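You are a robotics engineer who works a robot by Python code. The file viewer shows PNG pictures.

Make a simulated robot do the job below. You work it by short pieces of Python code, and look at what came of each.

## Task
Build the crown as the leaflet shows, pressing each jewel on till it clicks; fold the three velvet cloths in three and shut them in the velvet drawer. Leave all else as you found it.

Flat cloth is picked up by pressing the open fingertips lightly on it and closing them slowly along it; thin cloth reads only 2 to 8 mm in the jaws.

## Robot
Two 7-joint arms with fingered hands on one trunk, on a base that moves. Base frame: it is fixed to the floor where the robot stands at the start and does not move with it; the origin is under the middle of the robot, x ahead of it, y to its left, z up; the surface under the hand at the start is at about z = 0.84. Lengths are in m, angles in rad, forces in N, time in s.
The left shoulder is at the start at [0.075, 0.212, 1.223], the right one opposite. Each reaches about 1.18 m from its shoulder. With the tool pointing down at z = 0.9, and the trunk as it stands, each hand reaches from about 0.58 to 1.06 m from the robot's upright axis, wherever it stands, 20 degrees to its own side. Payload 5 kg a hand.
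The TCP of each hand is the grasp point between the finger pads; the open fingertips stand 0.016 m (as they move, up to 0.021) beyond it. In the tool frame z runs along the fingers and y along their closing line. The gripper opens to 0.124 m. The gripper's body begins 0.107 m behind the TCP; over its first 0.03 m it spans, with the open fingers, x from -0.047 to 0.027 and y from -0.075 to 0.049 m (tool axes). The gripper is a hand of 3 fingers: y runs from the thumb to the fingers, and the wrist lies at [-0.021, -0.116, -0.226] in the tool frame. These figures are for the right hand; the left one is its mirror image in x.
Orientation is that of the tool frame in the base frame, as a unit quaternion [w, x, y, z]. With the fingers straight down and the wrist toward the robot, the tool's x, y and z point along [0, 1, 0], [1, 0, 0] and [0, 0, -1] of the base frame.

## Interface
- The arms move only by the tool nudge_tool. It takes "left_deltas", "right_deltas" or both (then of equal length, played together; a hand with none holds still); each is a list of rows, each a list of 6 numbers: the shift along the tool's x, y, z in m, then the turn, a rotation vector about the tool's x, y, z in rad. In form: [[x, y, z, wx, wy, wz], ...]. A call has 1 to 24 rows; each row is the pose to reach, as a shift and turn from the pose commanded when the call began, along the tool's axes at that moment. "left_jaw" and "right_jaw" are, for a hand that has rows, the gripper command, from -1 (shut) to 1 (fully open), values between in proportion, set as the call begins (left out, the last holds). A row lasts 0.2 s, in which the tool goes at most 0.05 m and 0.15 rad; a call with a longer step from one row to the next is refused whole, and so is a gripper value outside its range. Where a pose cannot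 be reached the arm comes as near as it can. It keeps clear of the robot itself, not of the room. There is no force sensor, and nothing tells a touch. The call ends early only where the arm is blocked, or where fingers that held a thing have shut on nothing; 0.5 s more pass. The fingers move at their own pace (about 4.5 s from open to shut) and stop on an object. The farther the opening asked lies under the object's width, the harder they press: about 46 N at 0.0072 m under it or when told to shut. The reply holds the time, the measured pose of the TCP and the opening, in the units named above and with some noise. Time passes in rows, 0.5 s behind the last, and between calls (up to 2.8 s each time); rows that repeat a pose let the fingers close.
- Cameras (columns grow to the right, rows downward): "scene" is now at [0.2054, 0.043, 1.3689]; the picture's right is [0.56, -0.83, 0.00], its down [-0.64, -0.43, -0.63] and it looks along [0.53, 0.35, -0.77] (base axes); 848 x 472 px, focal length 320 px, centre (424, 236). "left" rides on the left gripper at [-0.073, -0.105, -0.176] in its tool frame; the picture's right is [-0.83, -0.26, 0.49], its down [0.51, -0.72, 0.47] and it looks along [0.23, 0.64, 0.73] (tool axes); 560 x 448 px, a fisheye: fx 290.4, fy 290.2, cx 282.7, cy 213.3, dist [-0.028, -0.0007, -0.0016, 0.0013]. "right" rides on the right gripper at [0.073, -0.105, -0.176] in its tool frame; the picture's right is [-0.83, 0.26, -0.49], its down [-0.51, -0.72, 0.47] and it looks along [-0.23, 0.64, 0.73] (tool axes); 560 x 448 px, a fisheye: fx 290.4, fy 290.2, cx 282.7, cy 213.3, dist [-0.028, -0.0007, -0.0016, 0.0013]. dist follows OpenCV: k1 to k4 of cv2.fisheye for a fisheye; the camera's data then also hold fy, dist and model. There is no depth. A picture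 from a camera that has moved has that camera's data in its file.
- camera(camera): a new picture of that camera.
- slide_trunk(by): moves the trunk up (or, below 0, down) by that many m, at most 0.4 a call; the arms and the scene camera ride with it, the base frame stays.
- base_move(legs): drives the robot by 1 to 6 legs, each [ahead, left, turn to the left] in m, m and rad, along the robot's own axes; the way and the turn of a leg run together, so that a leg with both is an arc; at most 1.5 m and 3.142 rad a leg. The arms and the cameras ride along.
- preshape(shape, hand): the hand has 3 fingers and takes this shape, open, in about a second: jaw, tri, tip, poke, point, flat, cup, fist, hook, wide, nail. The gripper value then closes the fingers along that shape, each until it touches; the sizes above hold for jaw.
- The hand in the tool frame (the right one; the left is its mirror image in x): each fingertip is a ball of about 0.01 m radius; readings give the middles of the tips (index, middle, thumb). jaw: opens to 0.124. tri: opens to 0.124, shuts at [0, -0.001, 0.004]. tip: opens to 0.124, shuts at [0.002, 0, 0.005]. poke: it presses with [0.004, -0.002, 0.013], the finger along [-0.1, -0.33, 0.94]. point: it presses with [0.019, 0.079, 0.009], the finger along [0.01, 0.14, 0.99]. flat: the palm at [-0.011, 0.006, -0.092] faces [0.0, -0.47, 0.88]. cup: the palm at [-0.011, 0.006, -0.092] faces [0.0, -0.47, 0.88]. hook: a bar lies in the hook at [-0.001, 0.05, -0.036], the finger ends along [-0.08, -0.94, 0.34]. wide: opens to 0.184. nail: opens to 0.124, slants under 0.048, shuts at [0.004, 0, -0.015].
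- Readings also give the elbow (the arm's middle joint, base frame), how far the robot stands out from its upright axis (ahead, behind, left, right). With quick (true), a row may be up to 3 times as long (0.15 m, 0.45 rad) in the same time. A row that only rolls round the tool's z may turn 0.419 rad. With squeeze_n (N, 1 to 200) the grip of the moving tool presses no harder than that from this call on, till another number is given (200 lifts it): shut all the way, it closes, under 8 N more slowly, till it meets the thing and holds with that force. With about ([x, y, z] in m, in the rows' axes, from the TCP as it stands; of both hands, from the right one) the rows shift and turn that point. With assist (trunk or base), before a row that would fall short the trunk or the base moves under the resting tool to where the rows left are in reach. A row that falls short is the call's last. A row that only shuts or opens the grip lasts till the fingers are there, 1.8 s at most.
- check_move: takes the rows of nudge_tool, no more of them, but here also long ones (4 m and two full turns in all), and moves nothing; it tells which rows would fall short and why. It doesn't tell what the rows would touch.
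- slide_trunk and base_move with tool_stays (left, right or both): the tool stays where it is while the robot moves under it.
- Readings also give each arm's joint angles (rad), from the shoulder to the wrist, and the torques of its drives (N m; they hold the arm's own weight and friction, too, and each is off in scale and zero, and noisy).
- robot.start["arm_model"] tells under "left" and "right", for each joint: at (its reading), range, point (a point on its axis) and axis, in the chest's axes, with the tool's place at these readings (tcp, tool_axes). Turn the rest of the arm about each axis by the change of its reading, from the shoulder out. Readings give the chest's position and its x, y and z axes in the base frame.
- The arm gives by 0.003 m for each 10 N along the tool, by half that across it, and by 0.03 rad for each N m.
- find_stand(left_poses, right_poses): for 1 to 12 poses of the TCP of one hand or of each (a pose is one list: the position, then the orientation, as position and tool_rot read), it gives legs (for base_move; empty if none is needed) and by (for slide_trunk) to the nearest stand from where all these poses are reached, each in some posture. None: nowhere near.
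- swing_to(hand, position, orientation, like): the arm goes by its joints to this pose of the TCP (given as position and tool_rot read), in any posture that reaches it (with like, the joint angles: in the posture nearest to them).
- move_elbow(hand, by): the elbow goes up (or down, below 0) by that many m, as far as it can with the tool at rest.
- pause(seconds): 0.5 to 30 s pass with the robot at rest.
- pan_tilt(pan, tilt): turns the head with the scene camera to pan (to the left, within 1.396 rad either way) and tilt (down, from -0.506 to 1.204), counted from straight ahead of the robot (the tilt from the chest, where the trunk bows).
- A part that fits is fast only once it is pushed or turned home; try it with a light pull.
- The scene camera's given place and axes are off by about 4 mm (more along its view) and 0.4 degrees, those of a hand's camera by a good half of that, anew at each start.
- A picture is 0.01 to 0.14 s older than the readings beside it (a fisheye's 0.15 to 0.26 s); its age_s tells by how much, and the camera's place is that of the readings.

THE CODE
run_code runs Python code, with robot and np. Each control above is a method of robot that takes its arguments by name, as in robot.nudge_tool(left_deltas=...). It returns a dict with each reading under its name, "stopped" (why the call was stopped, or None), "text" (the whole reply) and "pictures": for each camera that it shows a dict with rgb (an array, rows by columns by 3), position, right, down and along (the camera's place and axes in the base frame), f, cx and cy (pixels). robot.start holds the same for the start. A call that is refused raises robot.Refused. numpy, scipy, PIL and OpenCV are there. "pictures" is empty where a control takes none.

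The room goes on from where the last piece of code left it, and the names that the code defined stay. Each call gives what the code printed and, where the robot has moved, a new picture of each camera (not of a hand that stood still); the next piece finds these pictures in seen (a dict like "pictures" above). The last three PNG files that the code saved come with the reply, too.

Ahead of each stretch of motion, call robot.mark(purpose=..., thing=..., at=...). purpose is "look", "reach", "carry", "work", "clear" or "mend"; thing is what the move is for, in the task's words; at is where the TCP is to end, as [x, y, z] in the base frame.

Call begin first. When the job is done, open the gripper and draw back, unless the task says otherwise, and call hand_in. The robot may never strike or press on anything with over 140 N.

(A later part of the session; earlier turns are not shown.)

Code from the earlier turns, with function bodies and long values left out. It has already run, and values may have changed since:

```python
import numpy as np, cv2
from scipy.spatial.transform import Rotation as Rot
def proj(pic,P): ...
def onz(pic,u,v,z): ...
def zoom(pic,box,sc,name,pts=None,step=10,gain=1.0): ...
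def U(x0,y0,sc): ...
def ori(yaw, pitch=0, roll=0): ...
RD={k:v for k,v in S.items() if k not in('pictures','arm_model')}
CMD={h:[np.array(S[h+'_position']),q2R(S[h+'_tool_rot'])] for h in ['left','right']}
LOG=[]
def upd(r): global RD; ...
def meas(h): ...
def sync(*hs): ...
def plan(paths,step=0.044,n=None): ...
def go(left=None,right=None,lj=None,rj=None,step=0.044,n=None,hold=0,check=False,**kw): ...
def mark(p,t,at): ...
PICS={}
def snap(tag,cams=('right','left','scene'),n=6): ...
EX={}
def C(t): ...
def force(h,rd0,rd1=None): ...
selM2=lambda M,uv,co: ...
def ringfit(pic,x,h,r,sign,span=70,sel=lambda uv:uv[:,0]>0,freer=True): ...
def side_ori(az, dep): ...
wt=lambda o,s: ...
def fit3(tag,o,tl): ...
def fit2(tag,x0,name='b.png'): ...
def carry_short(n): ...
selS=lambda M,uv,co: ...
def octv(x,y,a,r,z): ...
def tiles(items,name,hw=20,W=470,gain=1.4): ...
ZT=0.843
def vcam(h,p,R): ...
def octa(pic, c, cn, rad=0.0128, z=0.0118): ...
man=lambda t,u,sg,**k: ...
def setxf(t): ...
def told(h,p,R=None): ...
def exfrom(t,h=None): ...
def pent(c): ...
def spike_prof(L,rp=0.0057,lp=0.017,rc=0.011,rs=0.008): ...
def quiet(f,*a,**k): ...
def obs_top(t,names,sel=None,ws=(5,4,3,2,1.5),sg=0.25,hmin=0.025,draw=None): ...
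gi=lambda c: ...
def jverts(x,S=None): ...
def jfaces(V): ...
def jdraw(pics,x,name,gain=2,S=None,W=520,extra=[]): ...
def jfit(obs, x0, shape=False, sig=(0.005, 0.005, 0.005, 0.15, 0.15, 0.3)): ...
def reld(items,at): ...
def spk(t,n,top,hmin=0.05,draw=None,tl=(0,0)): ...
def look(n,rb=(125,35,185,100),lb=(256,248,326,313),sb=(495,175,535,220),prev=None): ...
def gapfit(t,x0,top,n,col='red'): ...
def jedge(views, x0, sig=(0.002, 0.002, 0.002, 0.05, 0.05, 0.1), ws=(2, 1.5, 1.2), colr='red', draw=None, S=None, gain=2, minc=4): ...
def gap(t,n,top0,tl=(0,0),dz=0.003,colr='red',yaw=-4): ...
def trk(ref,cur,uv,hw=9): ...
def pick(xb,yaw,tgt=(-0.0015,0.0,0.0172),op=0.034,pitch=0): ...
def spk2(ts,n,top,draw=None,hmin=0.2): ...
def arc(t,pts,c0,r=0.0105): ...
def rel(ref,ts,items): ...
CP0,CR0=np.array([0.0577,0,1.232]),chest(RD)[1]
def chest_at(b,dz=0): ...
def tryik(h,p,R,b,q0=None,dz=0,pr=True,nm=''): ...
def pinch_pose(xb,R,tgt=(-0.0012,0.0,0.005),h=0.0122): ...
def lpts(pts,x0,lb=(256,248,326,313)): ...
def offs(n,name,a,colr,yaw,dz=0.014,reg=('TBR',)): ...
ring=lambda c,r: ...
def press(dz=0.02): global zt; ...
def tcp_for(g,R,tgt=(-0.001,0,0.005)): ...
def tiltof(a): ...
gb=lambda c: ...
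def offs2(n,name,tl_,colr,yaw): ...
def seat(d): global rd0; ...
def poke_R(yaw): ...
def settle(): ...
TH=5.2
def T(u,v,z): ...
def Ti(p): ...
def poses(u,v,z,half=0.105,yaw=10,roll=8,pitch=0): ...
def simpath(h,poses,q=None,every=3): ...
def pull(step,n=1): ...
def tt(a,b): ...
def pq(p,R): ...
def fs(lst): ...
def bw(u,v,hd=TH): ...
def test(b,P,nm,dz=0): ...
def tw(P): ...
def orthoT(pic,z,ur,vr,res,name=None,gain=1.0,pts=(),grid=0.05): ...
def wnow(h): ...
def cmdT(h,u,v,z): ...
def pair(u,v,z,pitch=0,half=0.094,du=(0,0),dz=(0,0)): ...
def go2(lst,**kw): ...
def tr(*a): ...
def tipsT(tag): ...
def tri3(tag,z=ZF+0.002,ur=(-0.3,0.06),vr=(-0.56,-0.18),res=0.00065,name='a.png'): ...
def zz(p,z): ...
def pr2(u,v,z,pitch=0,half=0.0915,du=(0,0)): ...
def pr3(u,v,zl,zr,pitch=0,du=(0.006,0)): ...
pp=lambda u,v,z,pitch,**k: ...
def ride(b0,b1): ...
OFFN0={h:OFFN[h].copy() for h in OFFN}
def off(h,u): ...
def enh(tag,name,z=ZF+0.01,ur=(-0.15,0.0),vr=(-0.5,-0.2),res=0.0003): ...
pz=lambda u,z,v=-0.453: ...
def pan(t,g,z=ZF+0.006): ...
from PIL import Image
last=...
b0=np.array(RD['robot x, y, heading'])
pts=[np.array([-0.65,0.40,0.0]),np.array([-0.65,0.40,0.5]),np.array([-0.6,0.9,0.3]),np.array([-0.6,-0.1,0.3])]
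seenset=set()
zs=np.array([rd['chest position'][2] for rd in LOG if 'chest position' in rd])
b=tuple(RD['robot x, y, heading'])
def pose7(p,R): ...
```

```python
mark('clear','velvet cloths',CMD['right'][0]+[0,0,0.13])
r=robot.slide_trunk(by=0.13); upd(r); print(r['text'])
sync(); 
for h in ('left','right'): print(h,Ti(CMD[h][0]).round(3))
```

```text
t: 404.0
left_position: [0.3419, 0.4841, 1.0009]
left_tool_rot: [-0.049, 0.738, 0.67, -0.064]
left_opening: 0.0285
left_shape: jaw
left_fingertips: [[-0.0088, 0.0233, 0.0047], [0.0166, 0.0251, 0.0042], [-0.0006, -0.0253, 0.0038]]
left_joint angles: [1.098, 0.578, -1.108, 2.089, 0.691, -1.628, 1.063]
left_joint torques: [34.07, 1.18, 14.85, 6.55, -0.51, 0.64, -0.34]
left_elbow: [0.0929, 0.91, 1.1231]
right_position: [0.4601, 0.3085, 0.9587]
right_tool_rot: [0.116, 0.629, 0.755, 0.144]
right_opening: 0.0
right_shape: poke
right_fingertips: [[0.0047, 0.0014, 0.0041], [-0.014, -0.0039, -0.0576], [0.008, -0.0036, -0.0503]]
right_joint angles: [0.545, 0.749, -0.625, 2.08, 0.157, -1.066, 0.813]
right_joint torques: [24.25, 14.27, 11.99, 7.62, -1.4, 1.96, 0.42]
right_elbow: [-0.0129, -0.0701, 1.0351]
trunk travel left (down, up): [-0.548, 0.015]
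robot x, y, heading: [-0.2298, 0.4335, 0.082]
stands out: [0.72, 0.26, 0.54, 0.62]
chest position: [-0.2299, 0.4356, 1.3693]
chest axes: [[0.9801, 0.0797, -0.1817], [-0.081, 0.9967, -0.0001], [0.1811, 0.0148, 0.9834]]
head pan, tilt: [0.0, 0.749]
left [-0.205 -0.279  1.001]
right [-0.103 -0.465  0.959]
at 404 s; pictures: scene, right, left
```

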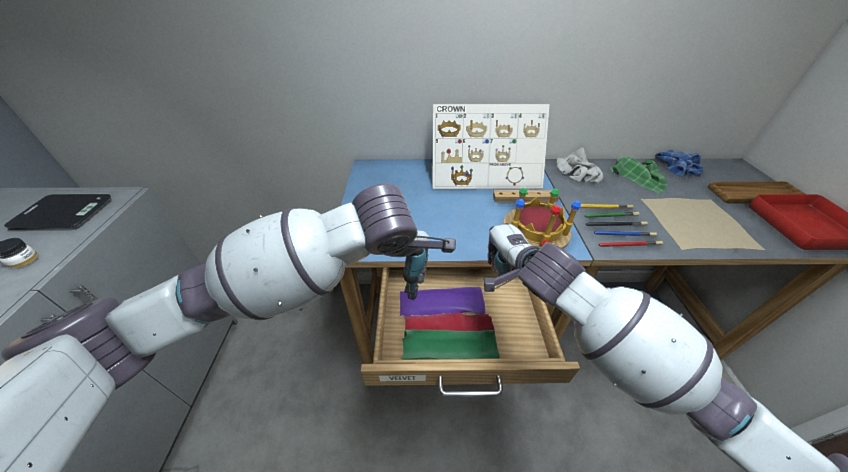

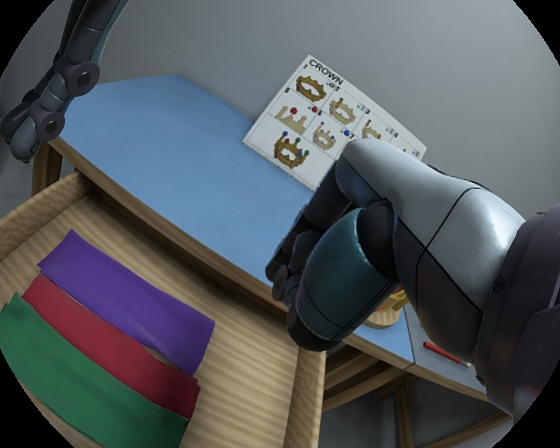

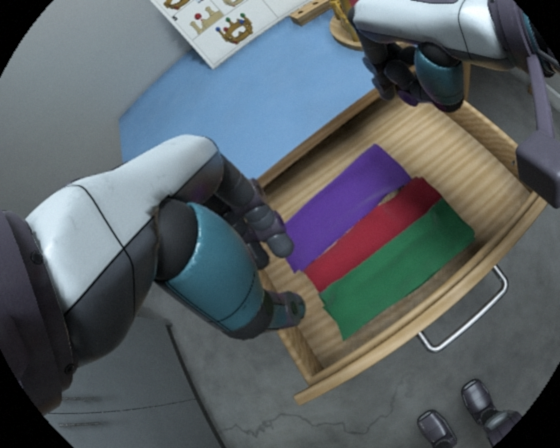

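```python
snap(136,cams=('scene','left'))
EX['s136']=EX['s95'].copy()
try: exfrom('l136')
except Exception as e: print(e)
for uv in ((446,393),(497,393)): 
    try: print(Ti(onz('s136',*uv,0.7715)).round(3))
    except Exception as e: print(e); 
o=np.array(OFFN0['left']) if isinstance(OFFN0,dict) else None; print(OFFN0)
PL=ori(TH-6,27)
WL=[(T(-0.33,-0.35,0.93)-o,ori(TH-8,12)),(T(-0.40,-0.39,0.83)-o,ori(TH-6,24)),(T(-0.395,-0.395,0.758)-o,PL)]
WR=[(T(-0.20,-0.62,1.0),ori(TH+8,24)),(T(-0.26,-0.72,1.02),ori(TH+10,25))]
ps=plan({'left':WL,'right':WR})
q=simpath('left',ps['left'],every=2); simpath('right',ps['right'],every=3)
simpath('left',[(T(u,-0.395,0.758)-o,PL) for u in np.linspace(-0.39,-0.05,8)],q,every=1)
go(left=WL,right=WR,check=True);
```

```text
'str' object has no attribute 'get'
'str' object has no attribute 'get'
{'left': array([-0.0023,  0.0086, -0.0028]), 'right': array([-0.0025, -0.0015,  0.0027])}
0 [ 1.07  0.57 -1.14  2.15  0.61 -1.64  1.12] 0.0 0.0 elbow [0.09 0.91 1.11]
2 [ 0.98  0.52 -1.29  2.28  0.25 -1.69  1.27] 0.0 0.0 elbow [0.07 0.88 1.07]
4 [ 0.88  0.45 -1.51  2.3  -0.17 -1.74  1.39] 0.0 0.0 elbow [0.04 0.84 1.02]
6 [ 0.78  0.39 -1.69  2.19 -0.5  -1.74  1.51] 0.0 0.0 elbow [0.01 0.82 0.98]
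8 [ 0.73  0.37 -1.77  2.01 -0.64 -1.65  1.64] 0.0 0.0 elbow [-0.01  0.81  0.97]
9 [ 0.72  0.37 -1.78  1.97 -0.65 -1.63  1.67] 0.0 0.0 elbow [-0.01  0.81  0.97]
0 [ 0.52  0.79 -0.6   2.11  0.18 -1.04  0.82] 0.0 0.0 elbow [-0.02 -0.09  1.04]
3 [ 0.33  1.06 -0.46  2.22  0.26 -0.88  0.9 ] 0.0 0.0 elbow [-0.09 -0.18  1.13]
6 [-0.2   1.35 -0.01  2.27  0.24 -0.59  1.09] 0.0 0.0 elbow [-0.16 -0.24  1.25]
9 [-0.73  1.24  0.56  2.25  0.51 -0.44  0.77] 0.0 0.0 elbow [-0.24 -0.24  1.26]
0 [ 0.73  0.37 -1.77  1.97 -0.65 -1.62  1.67] 0.0 0.0 elbow [-0.01  0.81  0.97]
1 [ 0.78  0.37 -1.73  1.92 -0.59 -1.55  1.67] 0.0 0.0 elbow [0.01 0.81 0.98]
2 [ 0.82  0.37 -1.69  1.87 -0.53 -1.48  1.67] 0.0 0.0 elbow [0.03 0.81 0.99]
3 [ 0.86  0.37 -1.66  1.8  -0.48 -1.4   1.67] 0.0 0.0 elbow [0.05 0.81 1.01]
4 [ 0.91  0.35 -1.63  1.73 -0.43 -1.33  1.66] 0.0 0.0 elbow [0.06 0.8  1.02]
5 [ 0.95  0.33 -1.61  1.64 -0.39 -1.25  1.66] 0.0 0.0 elbow [0.08 0.8  1.03]
6 [ 0.98  0.31 -1.59  1.54 -0.35 -1.17  1.66] 0.0 0.0 elbow [0.1  0.79 1.04]
7 [ 1.02  0.28 -1.57  1.42 -0.31 -1.08  1.65] 0.0 0.0 elbow [0.11 0.77 1.05]
10 rows: every row is in reach
left fingertips at the last pose, as now bent (base frame): [[0.189, 0.335, 0.767], [0.191, 0.359, 0.767], [0.144, 0.344, 0.745]]
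right fingertips at the last pose, as now bent (base frame): [[0.327, 0.046, 1.019], [0.302, 0.021, 1.072], [0.3, 0.042, 1.066]]
at 404 s; pictures: scene
```

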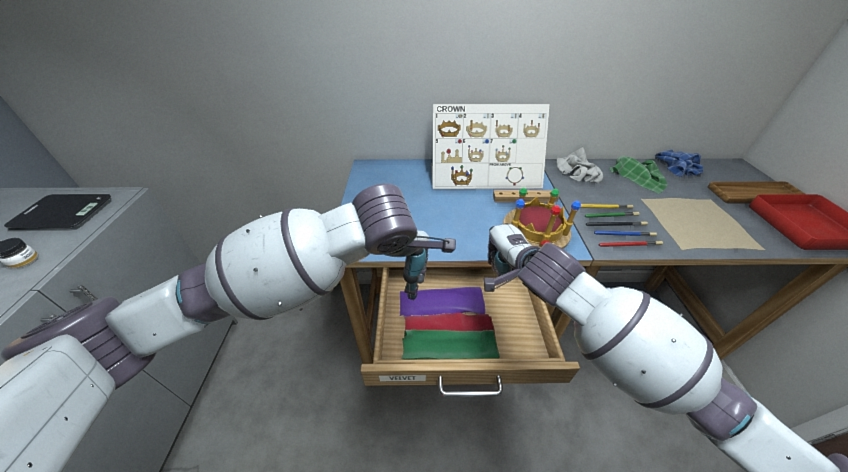

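```python
for uv in ((446,393),(497,393)): print(Ti(onz(s136,*uv,0.7715)).round(3))
for uv in ((432,349),(505,283)): print(Ti(onz(l136,*uv,0.7715)).round(3))
for tgt,R in ((T(-0.20,-0.72,0.94),ori(TH+8,24)),(T(-0.18,-0.68,0.95),ori(TH+5,21)),(T(-0.22,-0.70,0.93),ori(TH,25))):
    ps=plan({'right':[(tgt,R)]}); simpath('right',ps['right'],every=4); print()
zoom(s136,(350,330,600,420),5,'a.png')
```

```text
[-0.352 -0.33   0.772]
[-0.353 -0.447  0.772]
[-0.34  -0.333  0.772]
[-0.343 -0.474  0.772]
0 [ 0.51  0.8  -0.6   2.09  0.18 -1.03  0.82] 0.0 0.0 elbow [-0.03 -0.09  1.05]
4 [ 0.2   1.16 -0.39  2.11  0.25 -0.65  0.95] 0.0 0.0 elbow [-0.12 -0.2   1.16]
7 [-0.15  1.32 -0.13  2.06  0.18 -0.42  1.09] 0.0 0.0 elbow [-0.16 -0.24  1.24]

0 [ 0.52  0.8  -0.6   2.09  0.18 -1.04  0.82] 0.0 0.0 elbow [-0.02 -0.09  1.05]
4 [ 0.25  1.15 -0.41  2.12  0.29 -0.73  0.93] 0.0 0.0 elbow [-0.11 -0.2   1.16]
6 [ 0.13  1.26 -0.34  2.1   0.29 -0.63  1.  ] 0.0 0.0 elbow [-0.13 -0.22  1.21]

0 [ 0.51  0.79 -0.6   2.1   0.16 -1.04  0.83] 0.0 0.0 elbow [-0.03 -0.09  1.04]
4 [ 0.14  1.09 -0.36  2.17  0.11 -0.78  1.03] 0.0 0.0 elbow [-0.13 -0.19  1.13]
7 [-0.19  1.19 -0.09  2.16  0.03 -0.62  1.17] 0.0 0.0 elbow [-0.19 -0.22  1.18]
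at 404 s; pictures: a.png
```

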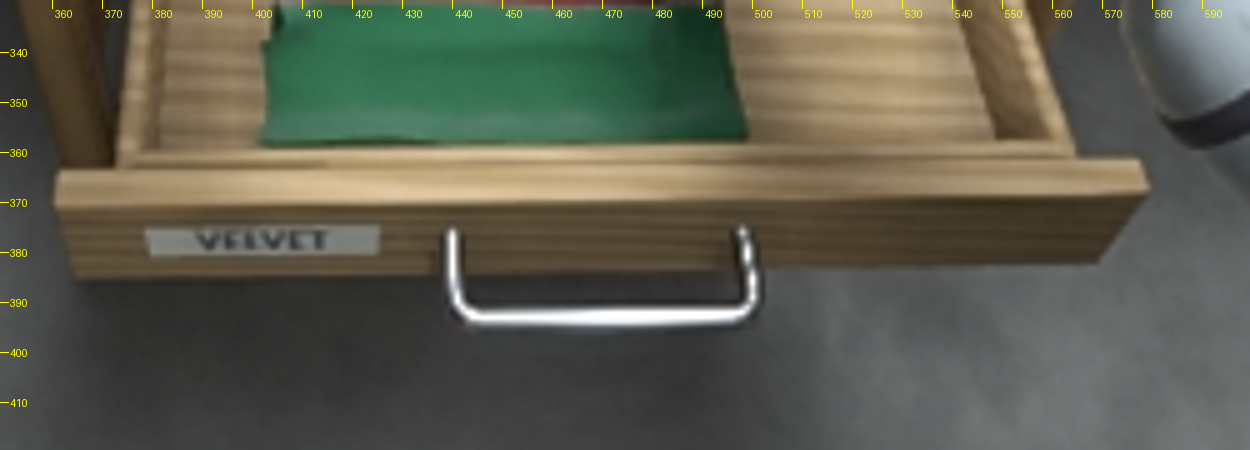

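```python
WR=[(T(-0.21,-0.70,0.945),ori(TH+4,23))]
mark('reach','velvet drawer',WL[-1][0])
go(left=WL,right=WR,lj=-1,squeeze_n=200,step=0.04)
print(Ti(meas('left')[0]+o).round(4),RD['left_joint angles'],RD['left_elbow'],RD['right_elbow'],RD['left_fingertips'])
rd_free=RD
snap(137,cams=('scene','left'))
zoom(s137,(330,280,630,460),4,'a.png')
```

```text
t 407.4
left pos [0.167  0.3433 0.7598] err mm [ 1.2745  0.5742 -1.    ] rot err deg [ 0.13  0.09 -0.09] open 0.0
right pos [0.3734 0.0643 0.9464] err mm [-1.9071 -0.0481  1.4   ] rot err deg [-0.37  0.22 -0.16] open 0.0
[-0.3937 -0.3945  0.757 ] [0.728, 0.367, -1.778, 1.972, -0.649, -1.623, 1.665] [-0.0089, 0.805, 0.9689] [-0.1621, -0.2331, 1.2311] [[-0.0094, 0.0065, 0.0049], [0.0169, 0.0058, 0.0047], [0.0016, -0.0069, 0.0034]]
at 407 s; pictures: scene, right, left, a.png
```

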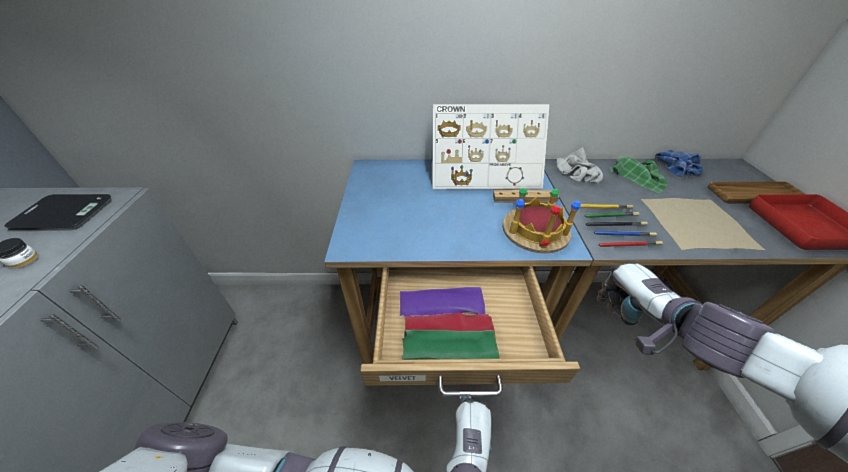

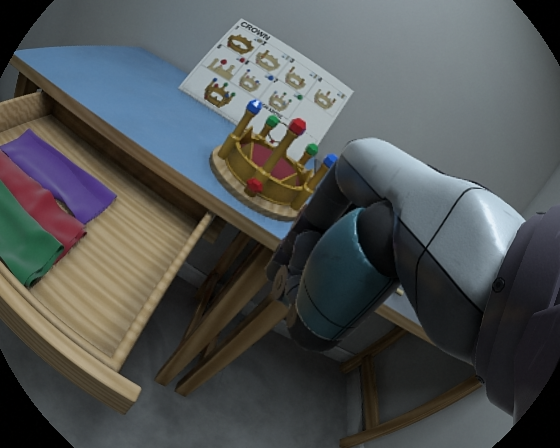

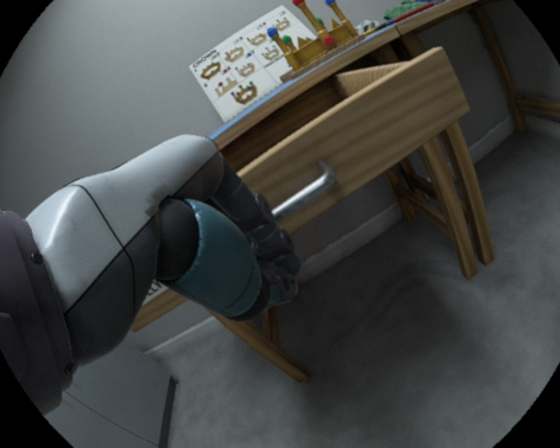

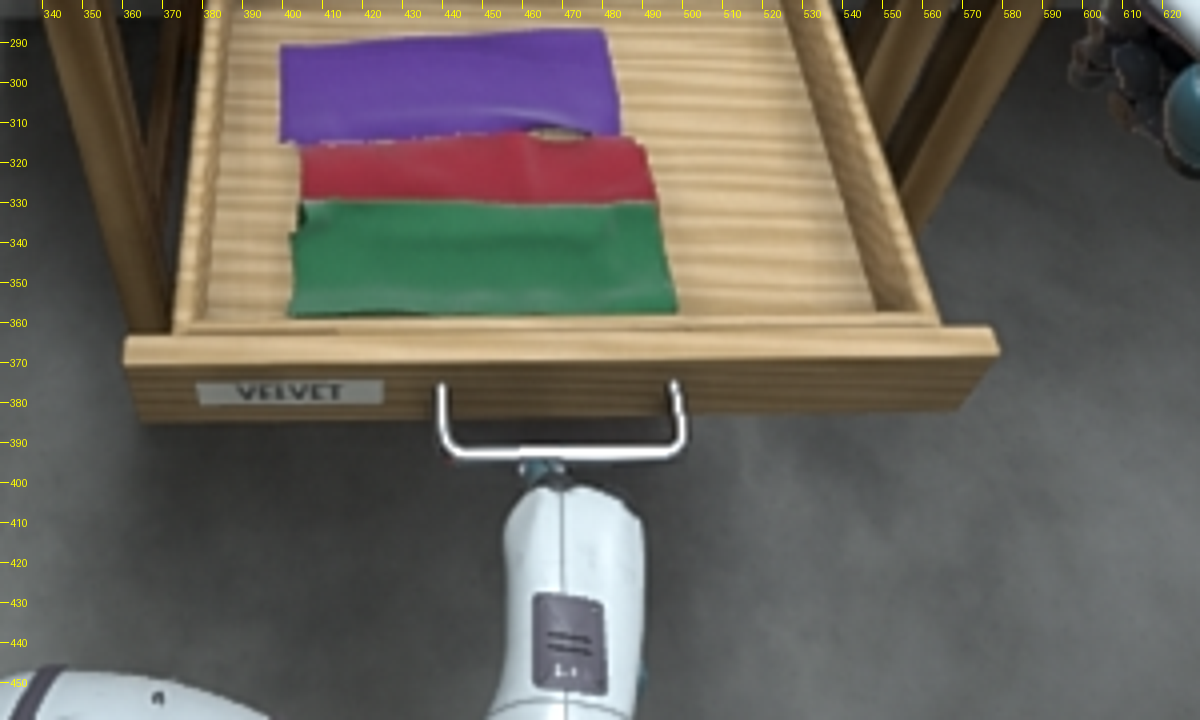

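```python
tgt=T(-0.047,-0.397,0.758)-o
mark('work','velvet drawer',tgt)
go(left=[(tgt,PL)],step=0.024)
print(Ti(meas('left')[0]+o).round(4),RD['left_joint angles'],RD['left_fingertips'])
snap(138,cams=('scene','left','right'))
zoom(s138,(320,200,620,340),4,'a.png')
zoom(r138,(0,40,320,300),3.5,'b.png')
zoom(l138,(150,0,560,320),3,'c.png')
```

```text
t 410.9
left pos [0.5075 0.3684 0.7642] err mm [-4.9746 -3.8742  3.4   ] rot err deg [ 0.28 -0.66 -0.38] open 0.0
[-0.0523 -0.4004  0.7614] [1.025, 0.269, -1.576, 1.421, -0.321, -1.084, 1.656] [[-0.0094, 0.0065, 0.0049], [0.0152, -0.0023, -0.0002], [-0.0003, -0.01, 0.0044]]
at 411 s; pictures: scene, left, a.png, b.png, c.png
```

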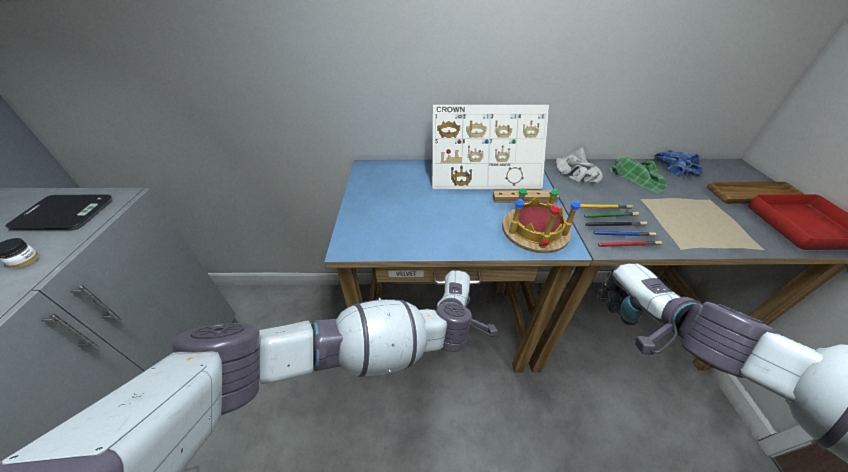

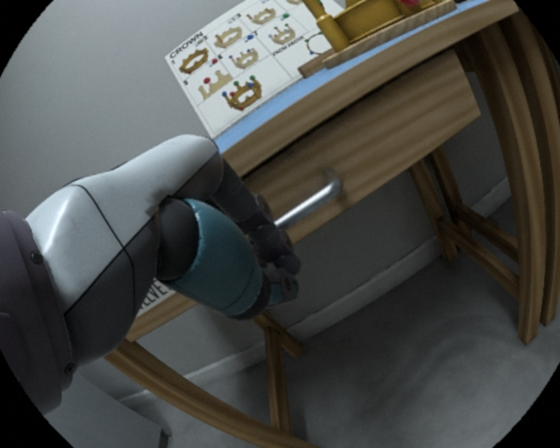

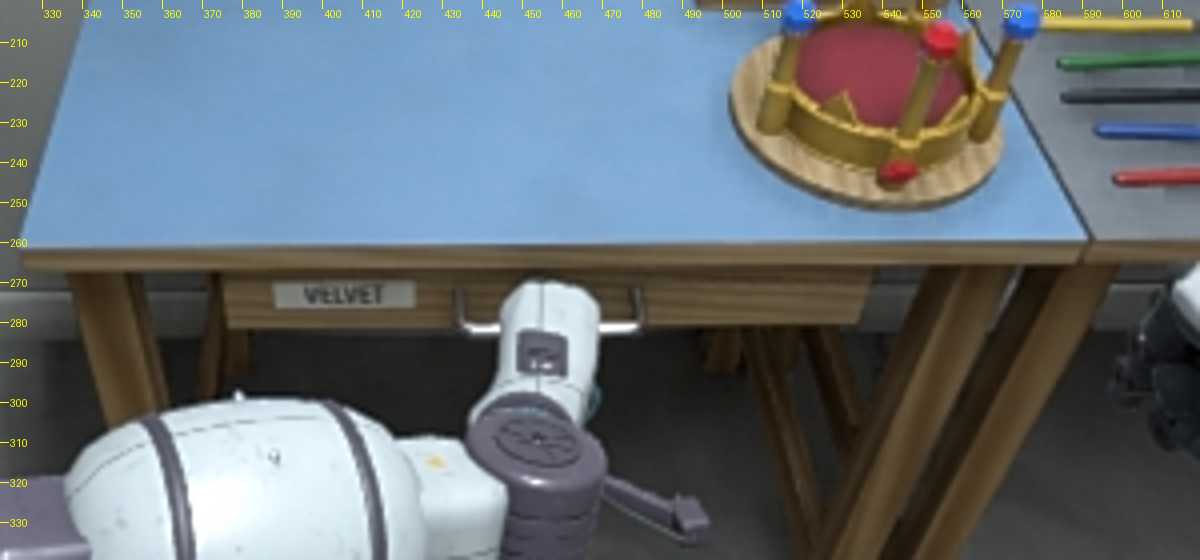

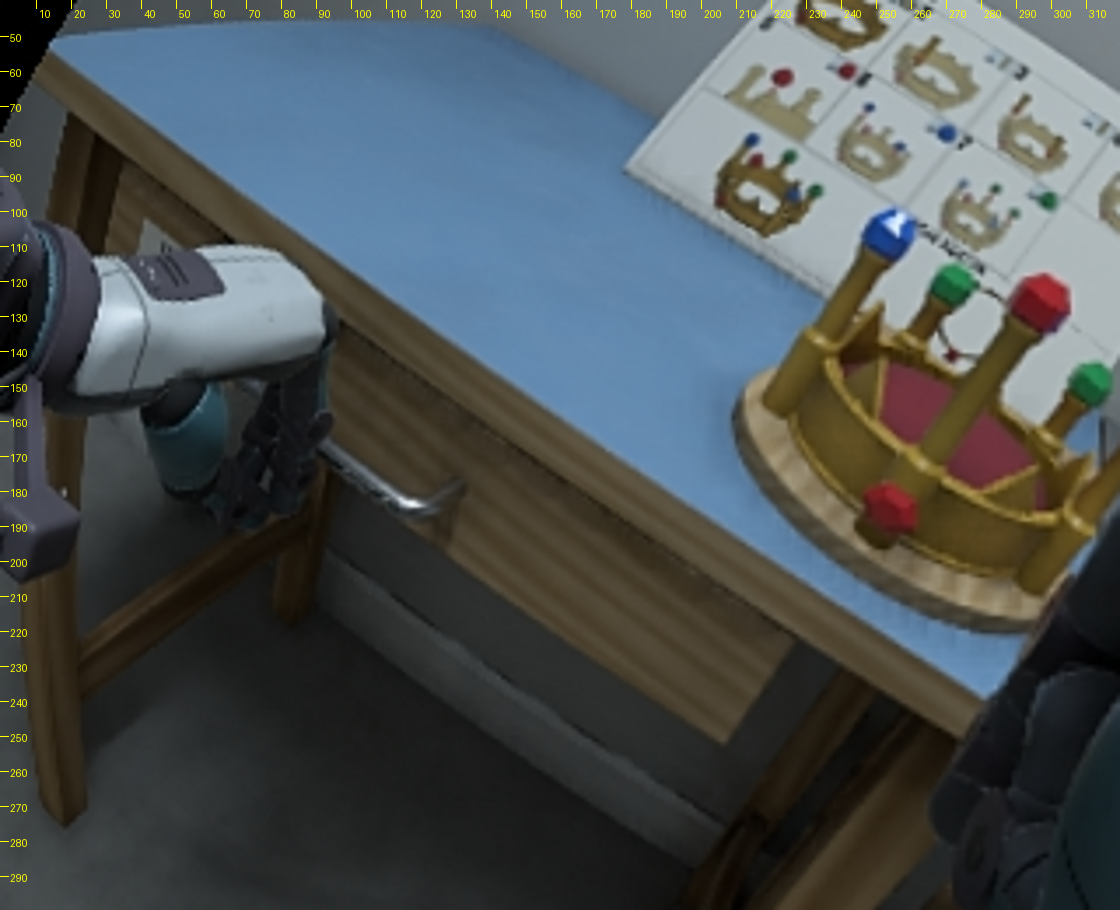

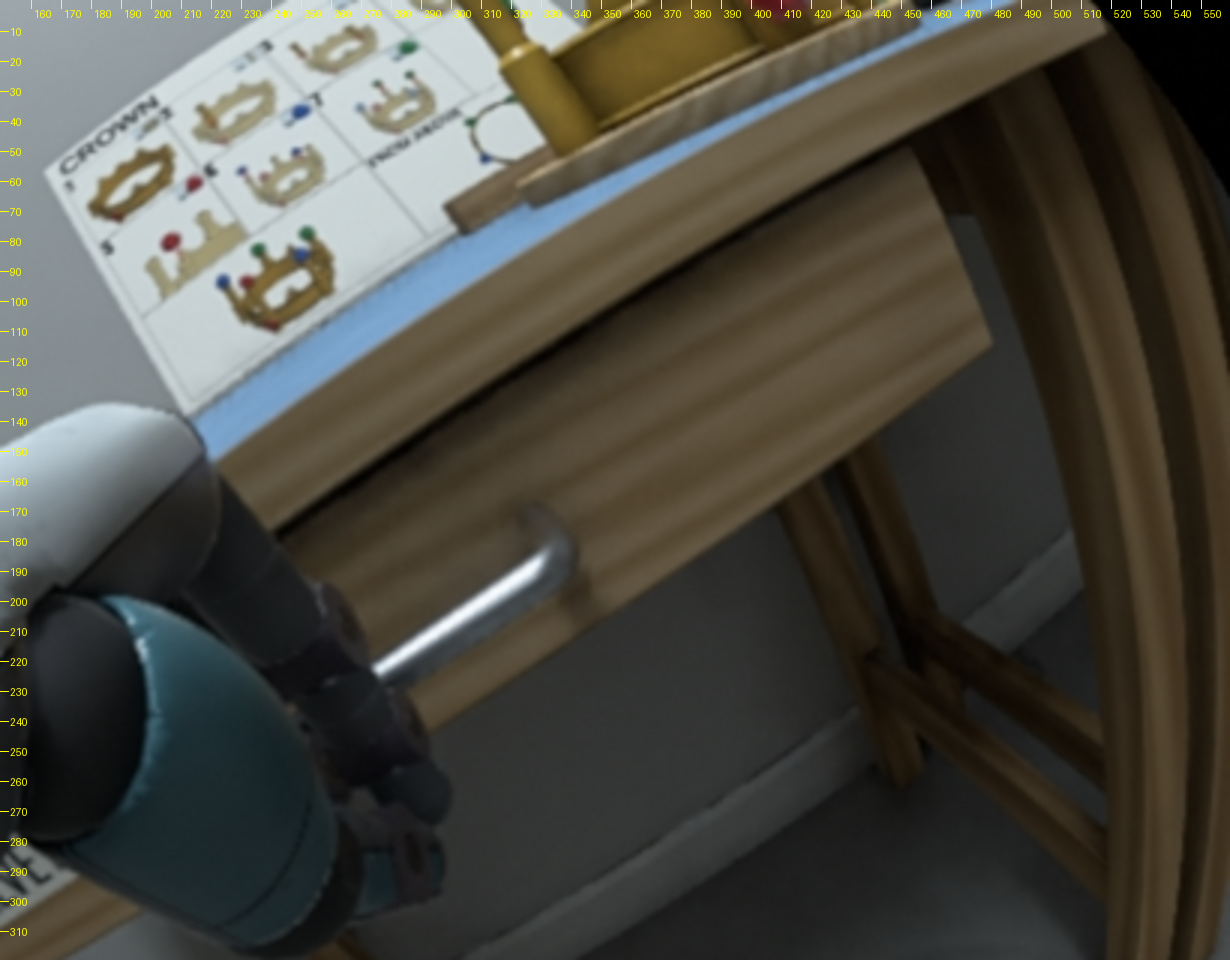

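```python
EX['s138']=EX['s95'].copy()
ub=U(0,40,3.5); uc=U(150,0,3); ua=U(320,200,4)
print('panel corner',tr((r138,*ub(724,743)),(l138,*uc(992,343)),(s138,*ua(858,323))))
print('panel corner r,l',tr((r138,*ub(724,743)),(l138,*uc(992,343))))
print('bar corner',tr((r138,*ub(420,508)),(l138,*uc(555,555)),(s138,*ua(637,327))))
print('bar corner r,l',tr((r138,*ub(420,508)),(l138,*uc(555,555))))
# slab edge as reference
for pic,uv in ((r138,ub(600,488)),(r138,ub(300,252)),(l138,uc(600,228)),(s138,ua(700,243))): print('edge',Ti(onz(pic,*uv,ZT)).round(4))
for pic,uv in ((r138,ub(370,488)),(l138,uc(460,620)),(s138,ua(615,328)),(s138,ua(485,330))): print('bar',Ti(onz(pic,*uv,0.7715)).round(4))
print([k for k in PICS if k[1:].isdigit() and 88<=int(k[1:])<=96])
force('left',rd_free)
```

```text
panel corner (array([-0.0082, -0.6416,  0.754 ]), [0.0073, 0.0062, 0.0126])
panel corner r,l (array([-0.009 , -0.6484,  0.7556]), [0.0014, 0.0014])
bar corner (array([-0.0269, -0.4654,  0.7825]), [0.0033, 0.0147, 0.0174])
bar corner r,l (array([-0.0442, -0.4771,  0.7963]), [0.0001, 0.0001])
edge [-0.0212 -0.5449  0.843 ]
edge [-0.002  -0.3356  0.843 ]
edge [ 0.0805 -0.5692  0.843 ]
edge [-0.0043 -0.4915  0.843 ]
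bar [-0.0238 -0.4369  0.7715]
bar [ 0.0176 -0.4463  0.7715]
bar [-0.0257 -0.4334  0.7715]
bar [-0.0267 -0.334   0.7715]
['r88', 'l88', 's88', 'r89', 'l89', 's89', 'r90', 'l90', 's90', 'r91', 'l91', 's91', 'r92', 'l92', 's92', 'r93', 'l93', 's93', 'r94', 'l94', 's94', 'r95', 'l95', 's95', 'r96', 'l96', 's96']
push force on the world ~ [37.4  0.4 -9.1] dtau [ 24.48   8.23   9.64 -12.8   -0.52  -1.51  -0.2 ]
at 411 s; pictures: none, as the robot has not moved
```

```python
print(list(EX.keys())[-30:]); print(EX['s95'], EX.get('l136'),EX.get('r135'))
for k in ['s58','s88','s89','s90','s91','s92']:
    print(k,PICS[k]['rd']['t'],PICS[k]['rd']['robot x, y, heading'])
ims=[PICS[k]['rgb'] for k in ['r89','l89','r90','l90']]
Image.fromarray(np.vstack([np.hstack(ims[:2]),np.hstack(ims[2:])])).save('a.png')
```

```text
['l126', 'r126', 's126', 'l127', 'r127', 's127', 'l129', 'r129', 's129', 's130', 'l130', 'r130', 's131', 'l131', 'r131', 's132', 'l132', 'r132', 's133', 'l133', 'r133', 's134', 'l134', 'r134', 's135', 'l135', 'r135', 's136', 'l136', 's138']
[-0.0002 -0.0022  0.004  -0.0001  0.0039  0.0019] [ 0.0027  0.0074 -0.001  -0.0076  0.0125  0.0295] [-0.0023 -0.0014  0.0031 -0.0035  0.0051  0.    ]
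s58 148.9 [0.1244, 0.3405, -0.002]
s88 210.8 [0.1243, 0.3406, -0.002]
s89 213.1 [0.1243, 0.3406, -0.002]
s90 214.7 [0.1243, 0.3406, -0.002]
s91 218.4 [0.1243, 0.3406, -0.002]
s92 223.7 [-0.2038, 0.4334, 0.087]
at 411 s; pictures: a.png
```

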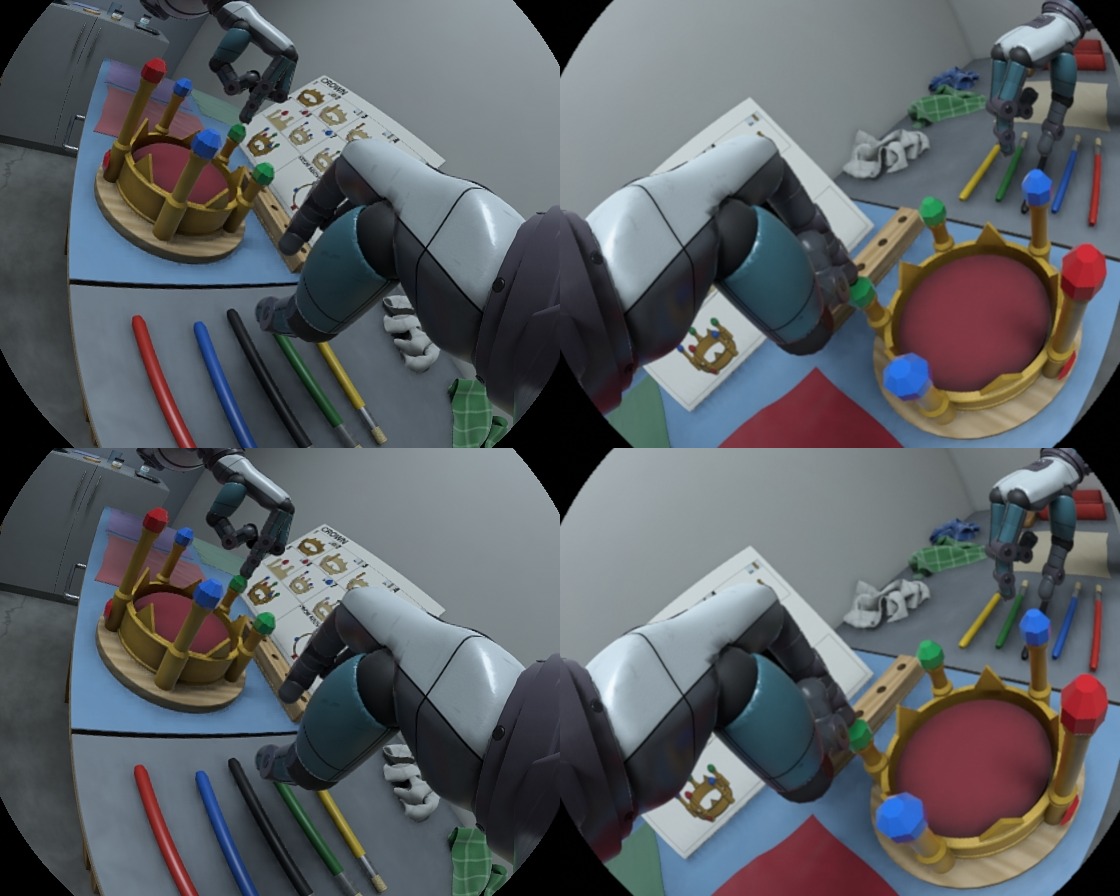

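```python
exfrom('r138')
R8,L8,S8=C('r138'),C('l138'),C('s138')
for pic,uv in ((R8,ub(600,488)),(R8,ub(300,252)),(R8,ub(900,657)),(L8,uc(600,228)),(S8,ua(700,243)),(S8,ua(200,248))): print('edge',Ti(onz(pic,*uv,ZT)).round(4))
for pic,uv in ((R8,ub(370,482)),(L8,uc(460,620)),(S8,ua(615,328)),(S8,ua(485,330))): print('bar',Ti(onz(pic,*uv,0.7715)).round(4))
print('panel corner',tr((R8,*ub(724,743)),(L8,*uc(992,343)),(S8,*ua(858,323))))
print('panel corner',tr((R8,*ub(724,743)),(S8,*ua(858,323))))
S92=C('s92')
# overlay: slab edge top/bottom, bar (shut), panel bottom
def line(u,z,v0,v1,n=30): return np.array([T(u,v,z) for v in np.linspace(v0,v1,n)])
def ov(pic): return np.vstack([proj(pic,line(0,ZT,-0.1,-0.8)),proj(pic,line(-0.024,0.7715,-0.33,-0.47,8))])
zoom(S92,(330,230,640,320),4.5,'a.png',pts=ov(S92))
zoom(S8,(345,240,575,300),6,'b.png',pts=ov(S8))
zoom(R8,(40,110,280,280),5,'c.png',pts=ov(R8),gain=1.6)
```

```text
edge [-0.0203 -0.5466  0.843 ]
edge [-0.002  -0.3363  0.843 ]
edge [-0.0003 -0.6975  0.843 ]
edge [ 0.065  -0.5651  0.843 ]
edge [-0.0016 -0.5031  0.843 ]
edge [-0.004  -0.1315  0.843 ]
bar [-0.0211 -0.4357  0.7715]
bar [ 0.0143 -0.4492  0.7715]
bar [-0.0239 -0.4447  0.7715]
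bar [-0.0251 -0.3445  0.7715]
panel corner (array([-0.0052, -0.649 ,  0.7525]), [0.0046, 0.0036, 0.0065])
panel corner (array([ 0.0141, -0.6532,  0.7315]), [0.0018, 0.0018])
at 411 s; pictures: a.png, b.png, c.png
```

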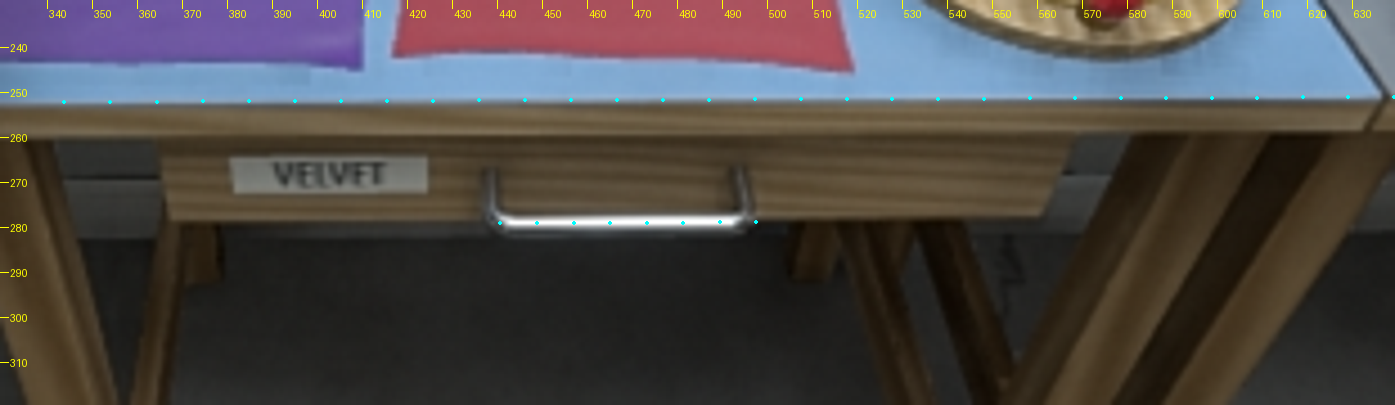

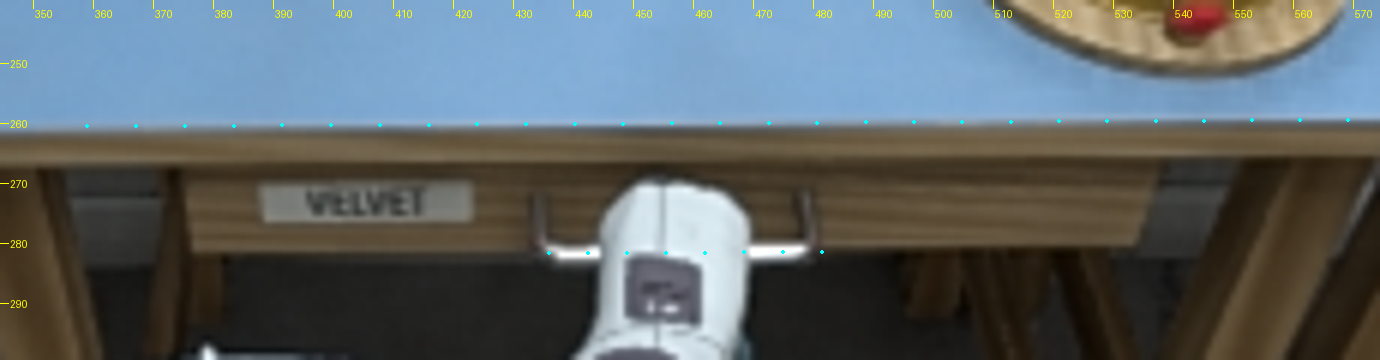

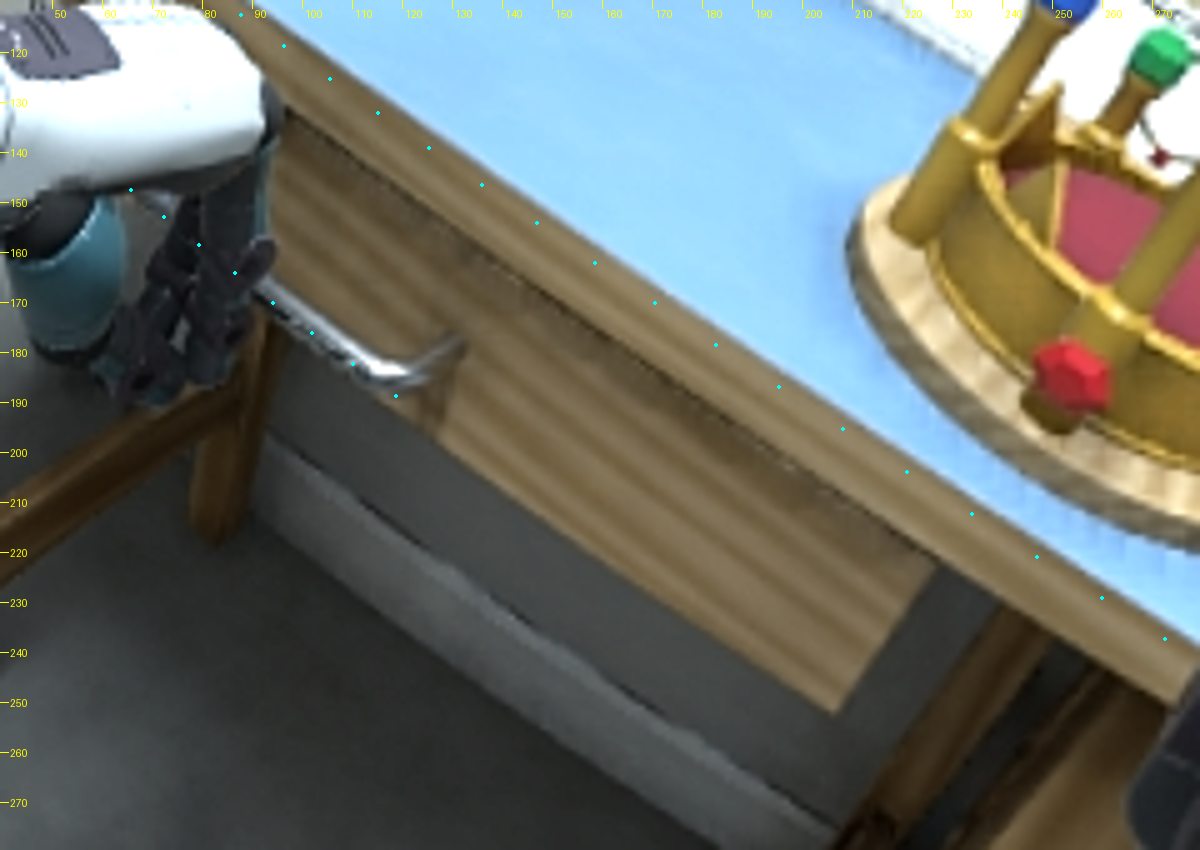

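```python
tgt=T(-0.24,-0.30,0.87)
mark('clear','velvet drawer',tgt)
go(left=[(T(-0.13,-0.385,0.775),PL),(tgt,ori(TH-6,24))],lj=1,step=0.04)
mark('clear','velvet drawer',CMD['right'][0])
r=robot.preshape(shape='jaw',hand='right'); upd(r); print(r['text'])
snap(139)
EX['s139']=EX['s95'].copy(); S9=C('s139')
zoom(S9,(345,240,575,300),6,'a.png',pts=ov(S9))
zoom(s139,(420,90,640,270),6,'b.png',step=1000)
```

```text
t 412.9
left pos [0.3104 0.4607 0.8703] err mm [1.2225 0.7171 0.3   ] rot err deg [-0.01 -0.16  0.05] open 0.1235
t: 413.8
left_position: [0.3109, 0.4606, 0.8701]
left_tool_rot: [0.149, 0.696, 0.687, 0.148]
left_opening: 0.1235
left_shape: jaw
left_fingertips: [[-0.0077, 0.0706, 0.0035], [0.016, 0.0724, 0.0036], [0.0004, -0.0718, 0.0021]]
left_joint angles: [0.972, 0.618, -1.592, 2.138, -0.291, -1.445, 1.555]
left_joint torques: [28.82, 1.68, 13.35, 11.92, -1.46, 0.09, -0.23]
left_elbow: [0.042, 0.919, 1.075]
right_position: [0.3735, 0.0645, 0.9465]
right_tool_rot: [0.13, 0.636, 0.746, 0.148]
right_opening: 0.1129
right_shape: jaw
right_fingertips: [[0.0076, 0.0693, 0.0045], [-0.0152, 0.0626, 0.0054], [-0.0002, -0.069, 0.0031]]
right_joint angles: [-0.127, 1.309, -0.155, 2.145, 0.134, -0.574, 1.161]
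right_joint torques: [14.53, 29.51, 16.57, 4.84, -1.42, 1.7, 0.43]
right_elbow: [-0.162, -0.2339, 1.2321]
trunk travel left (down, up): [-0.548, 0.015]
robot x, y, heading: [-0.2298, 0.4335, 0.082]
stands out: [0.65, 0.26, 0.54, 0.76]
chest position: [-0.2301, 0.4355, 1.3686]
chest axes: [[0.9799, 0.0797, -0.183], [-0.081, 0.9967, 0.0], [0.1824, 0.0148, 0.9831]]
head pan, tilt: [0.0, 0.749]
at 415 s; pictures: scene, right, left, a.png, b.png
```

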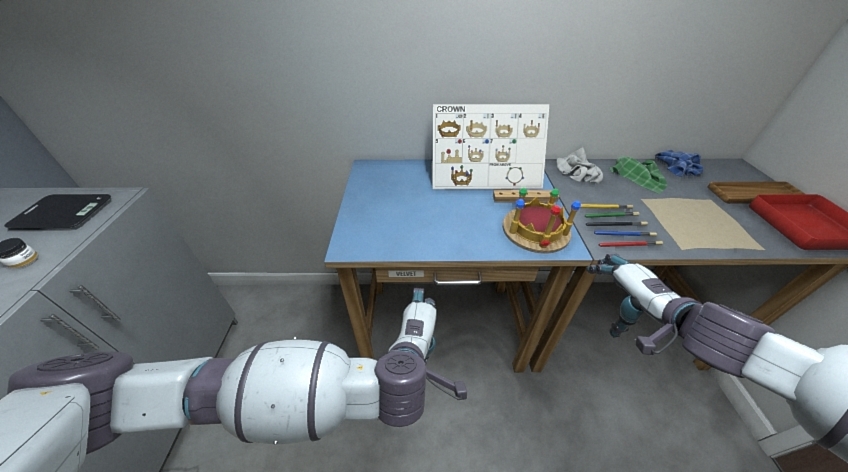

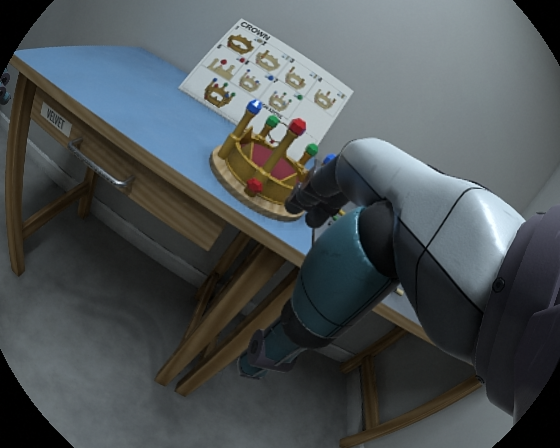

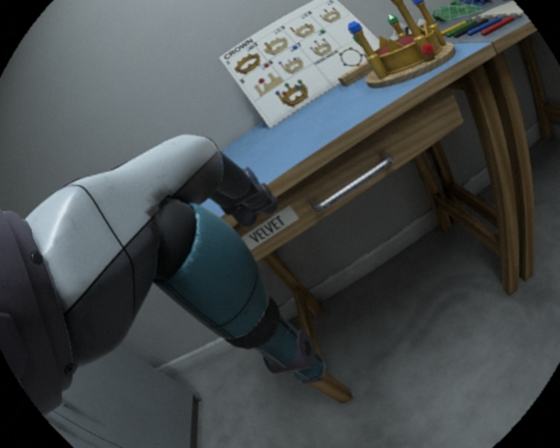

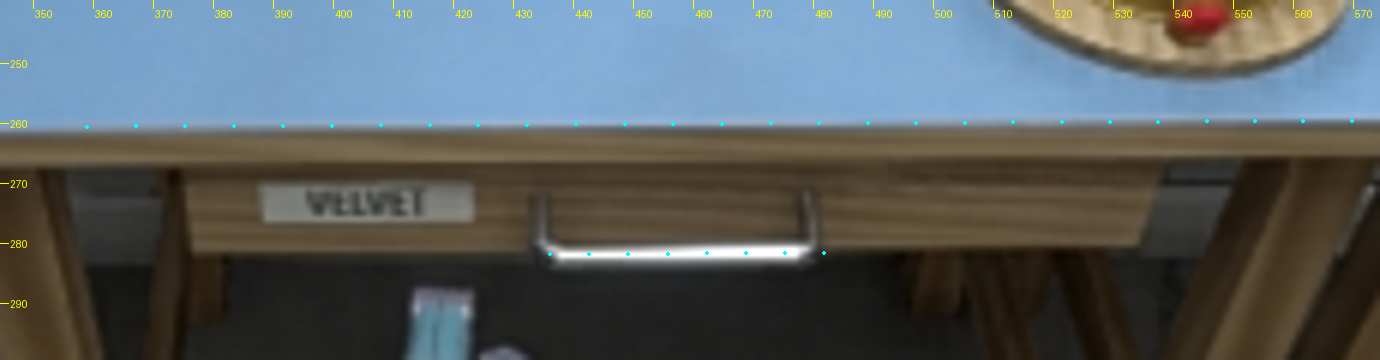

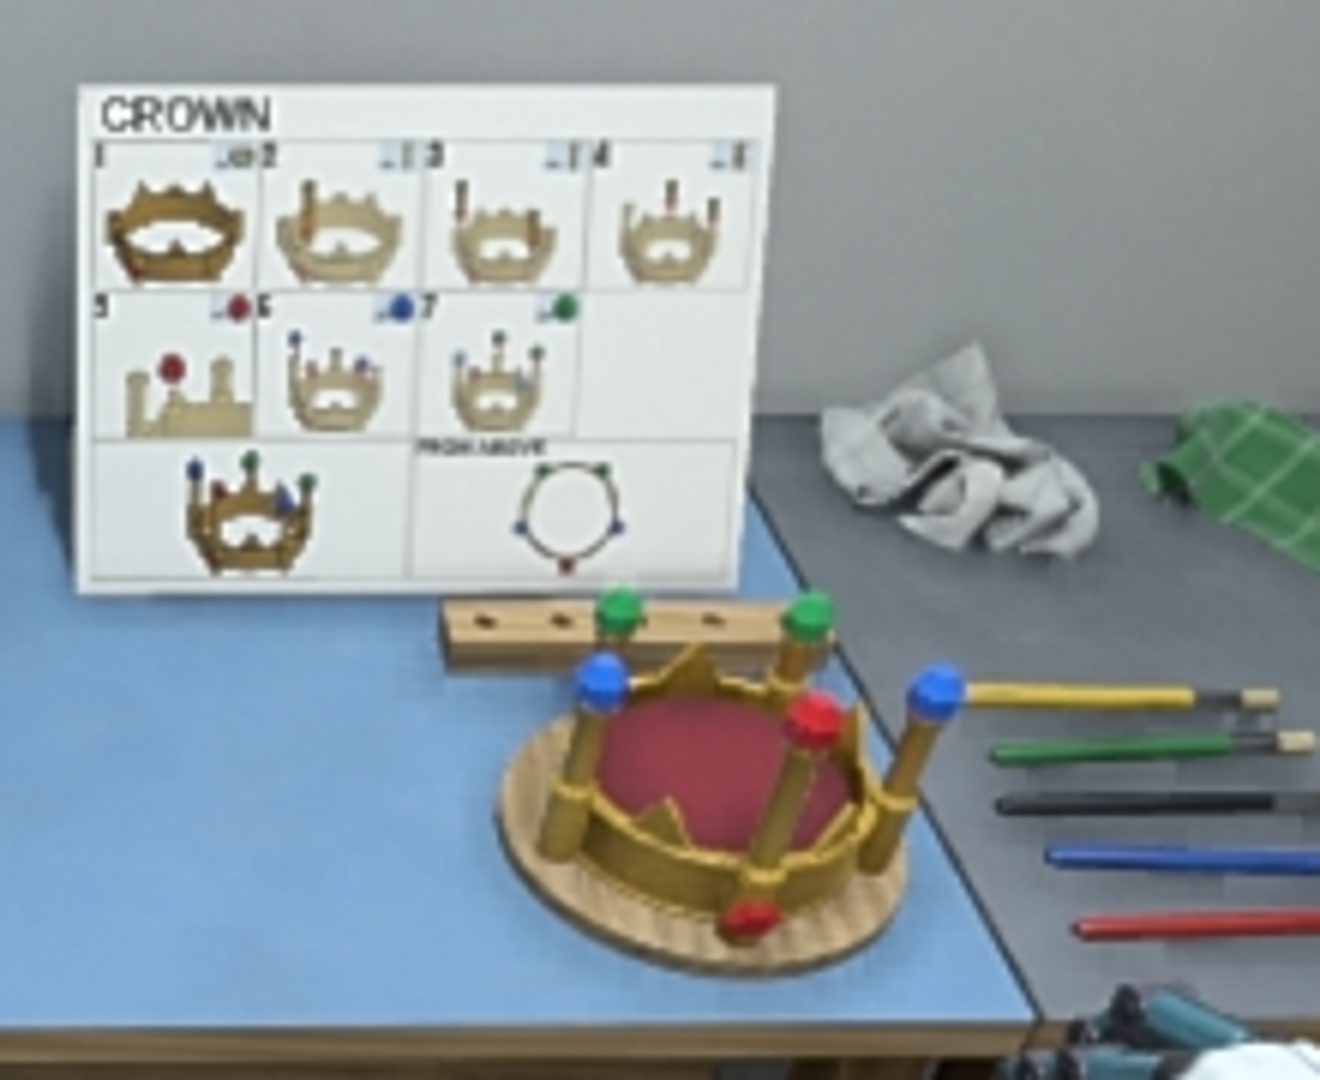

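Request:
hand_in()

```text
Handed in.
```

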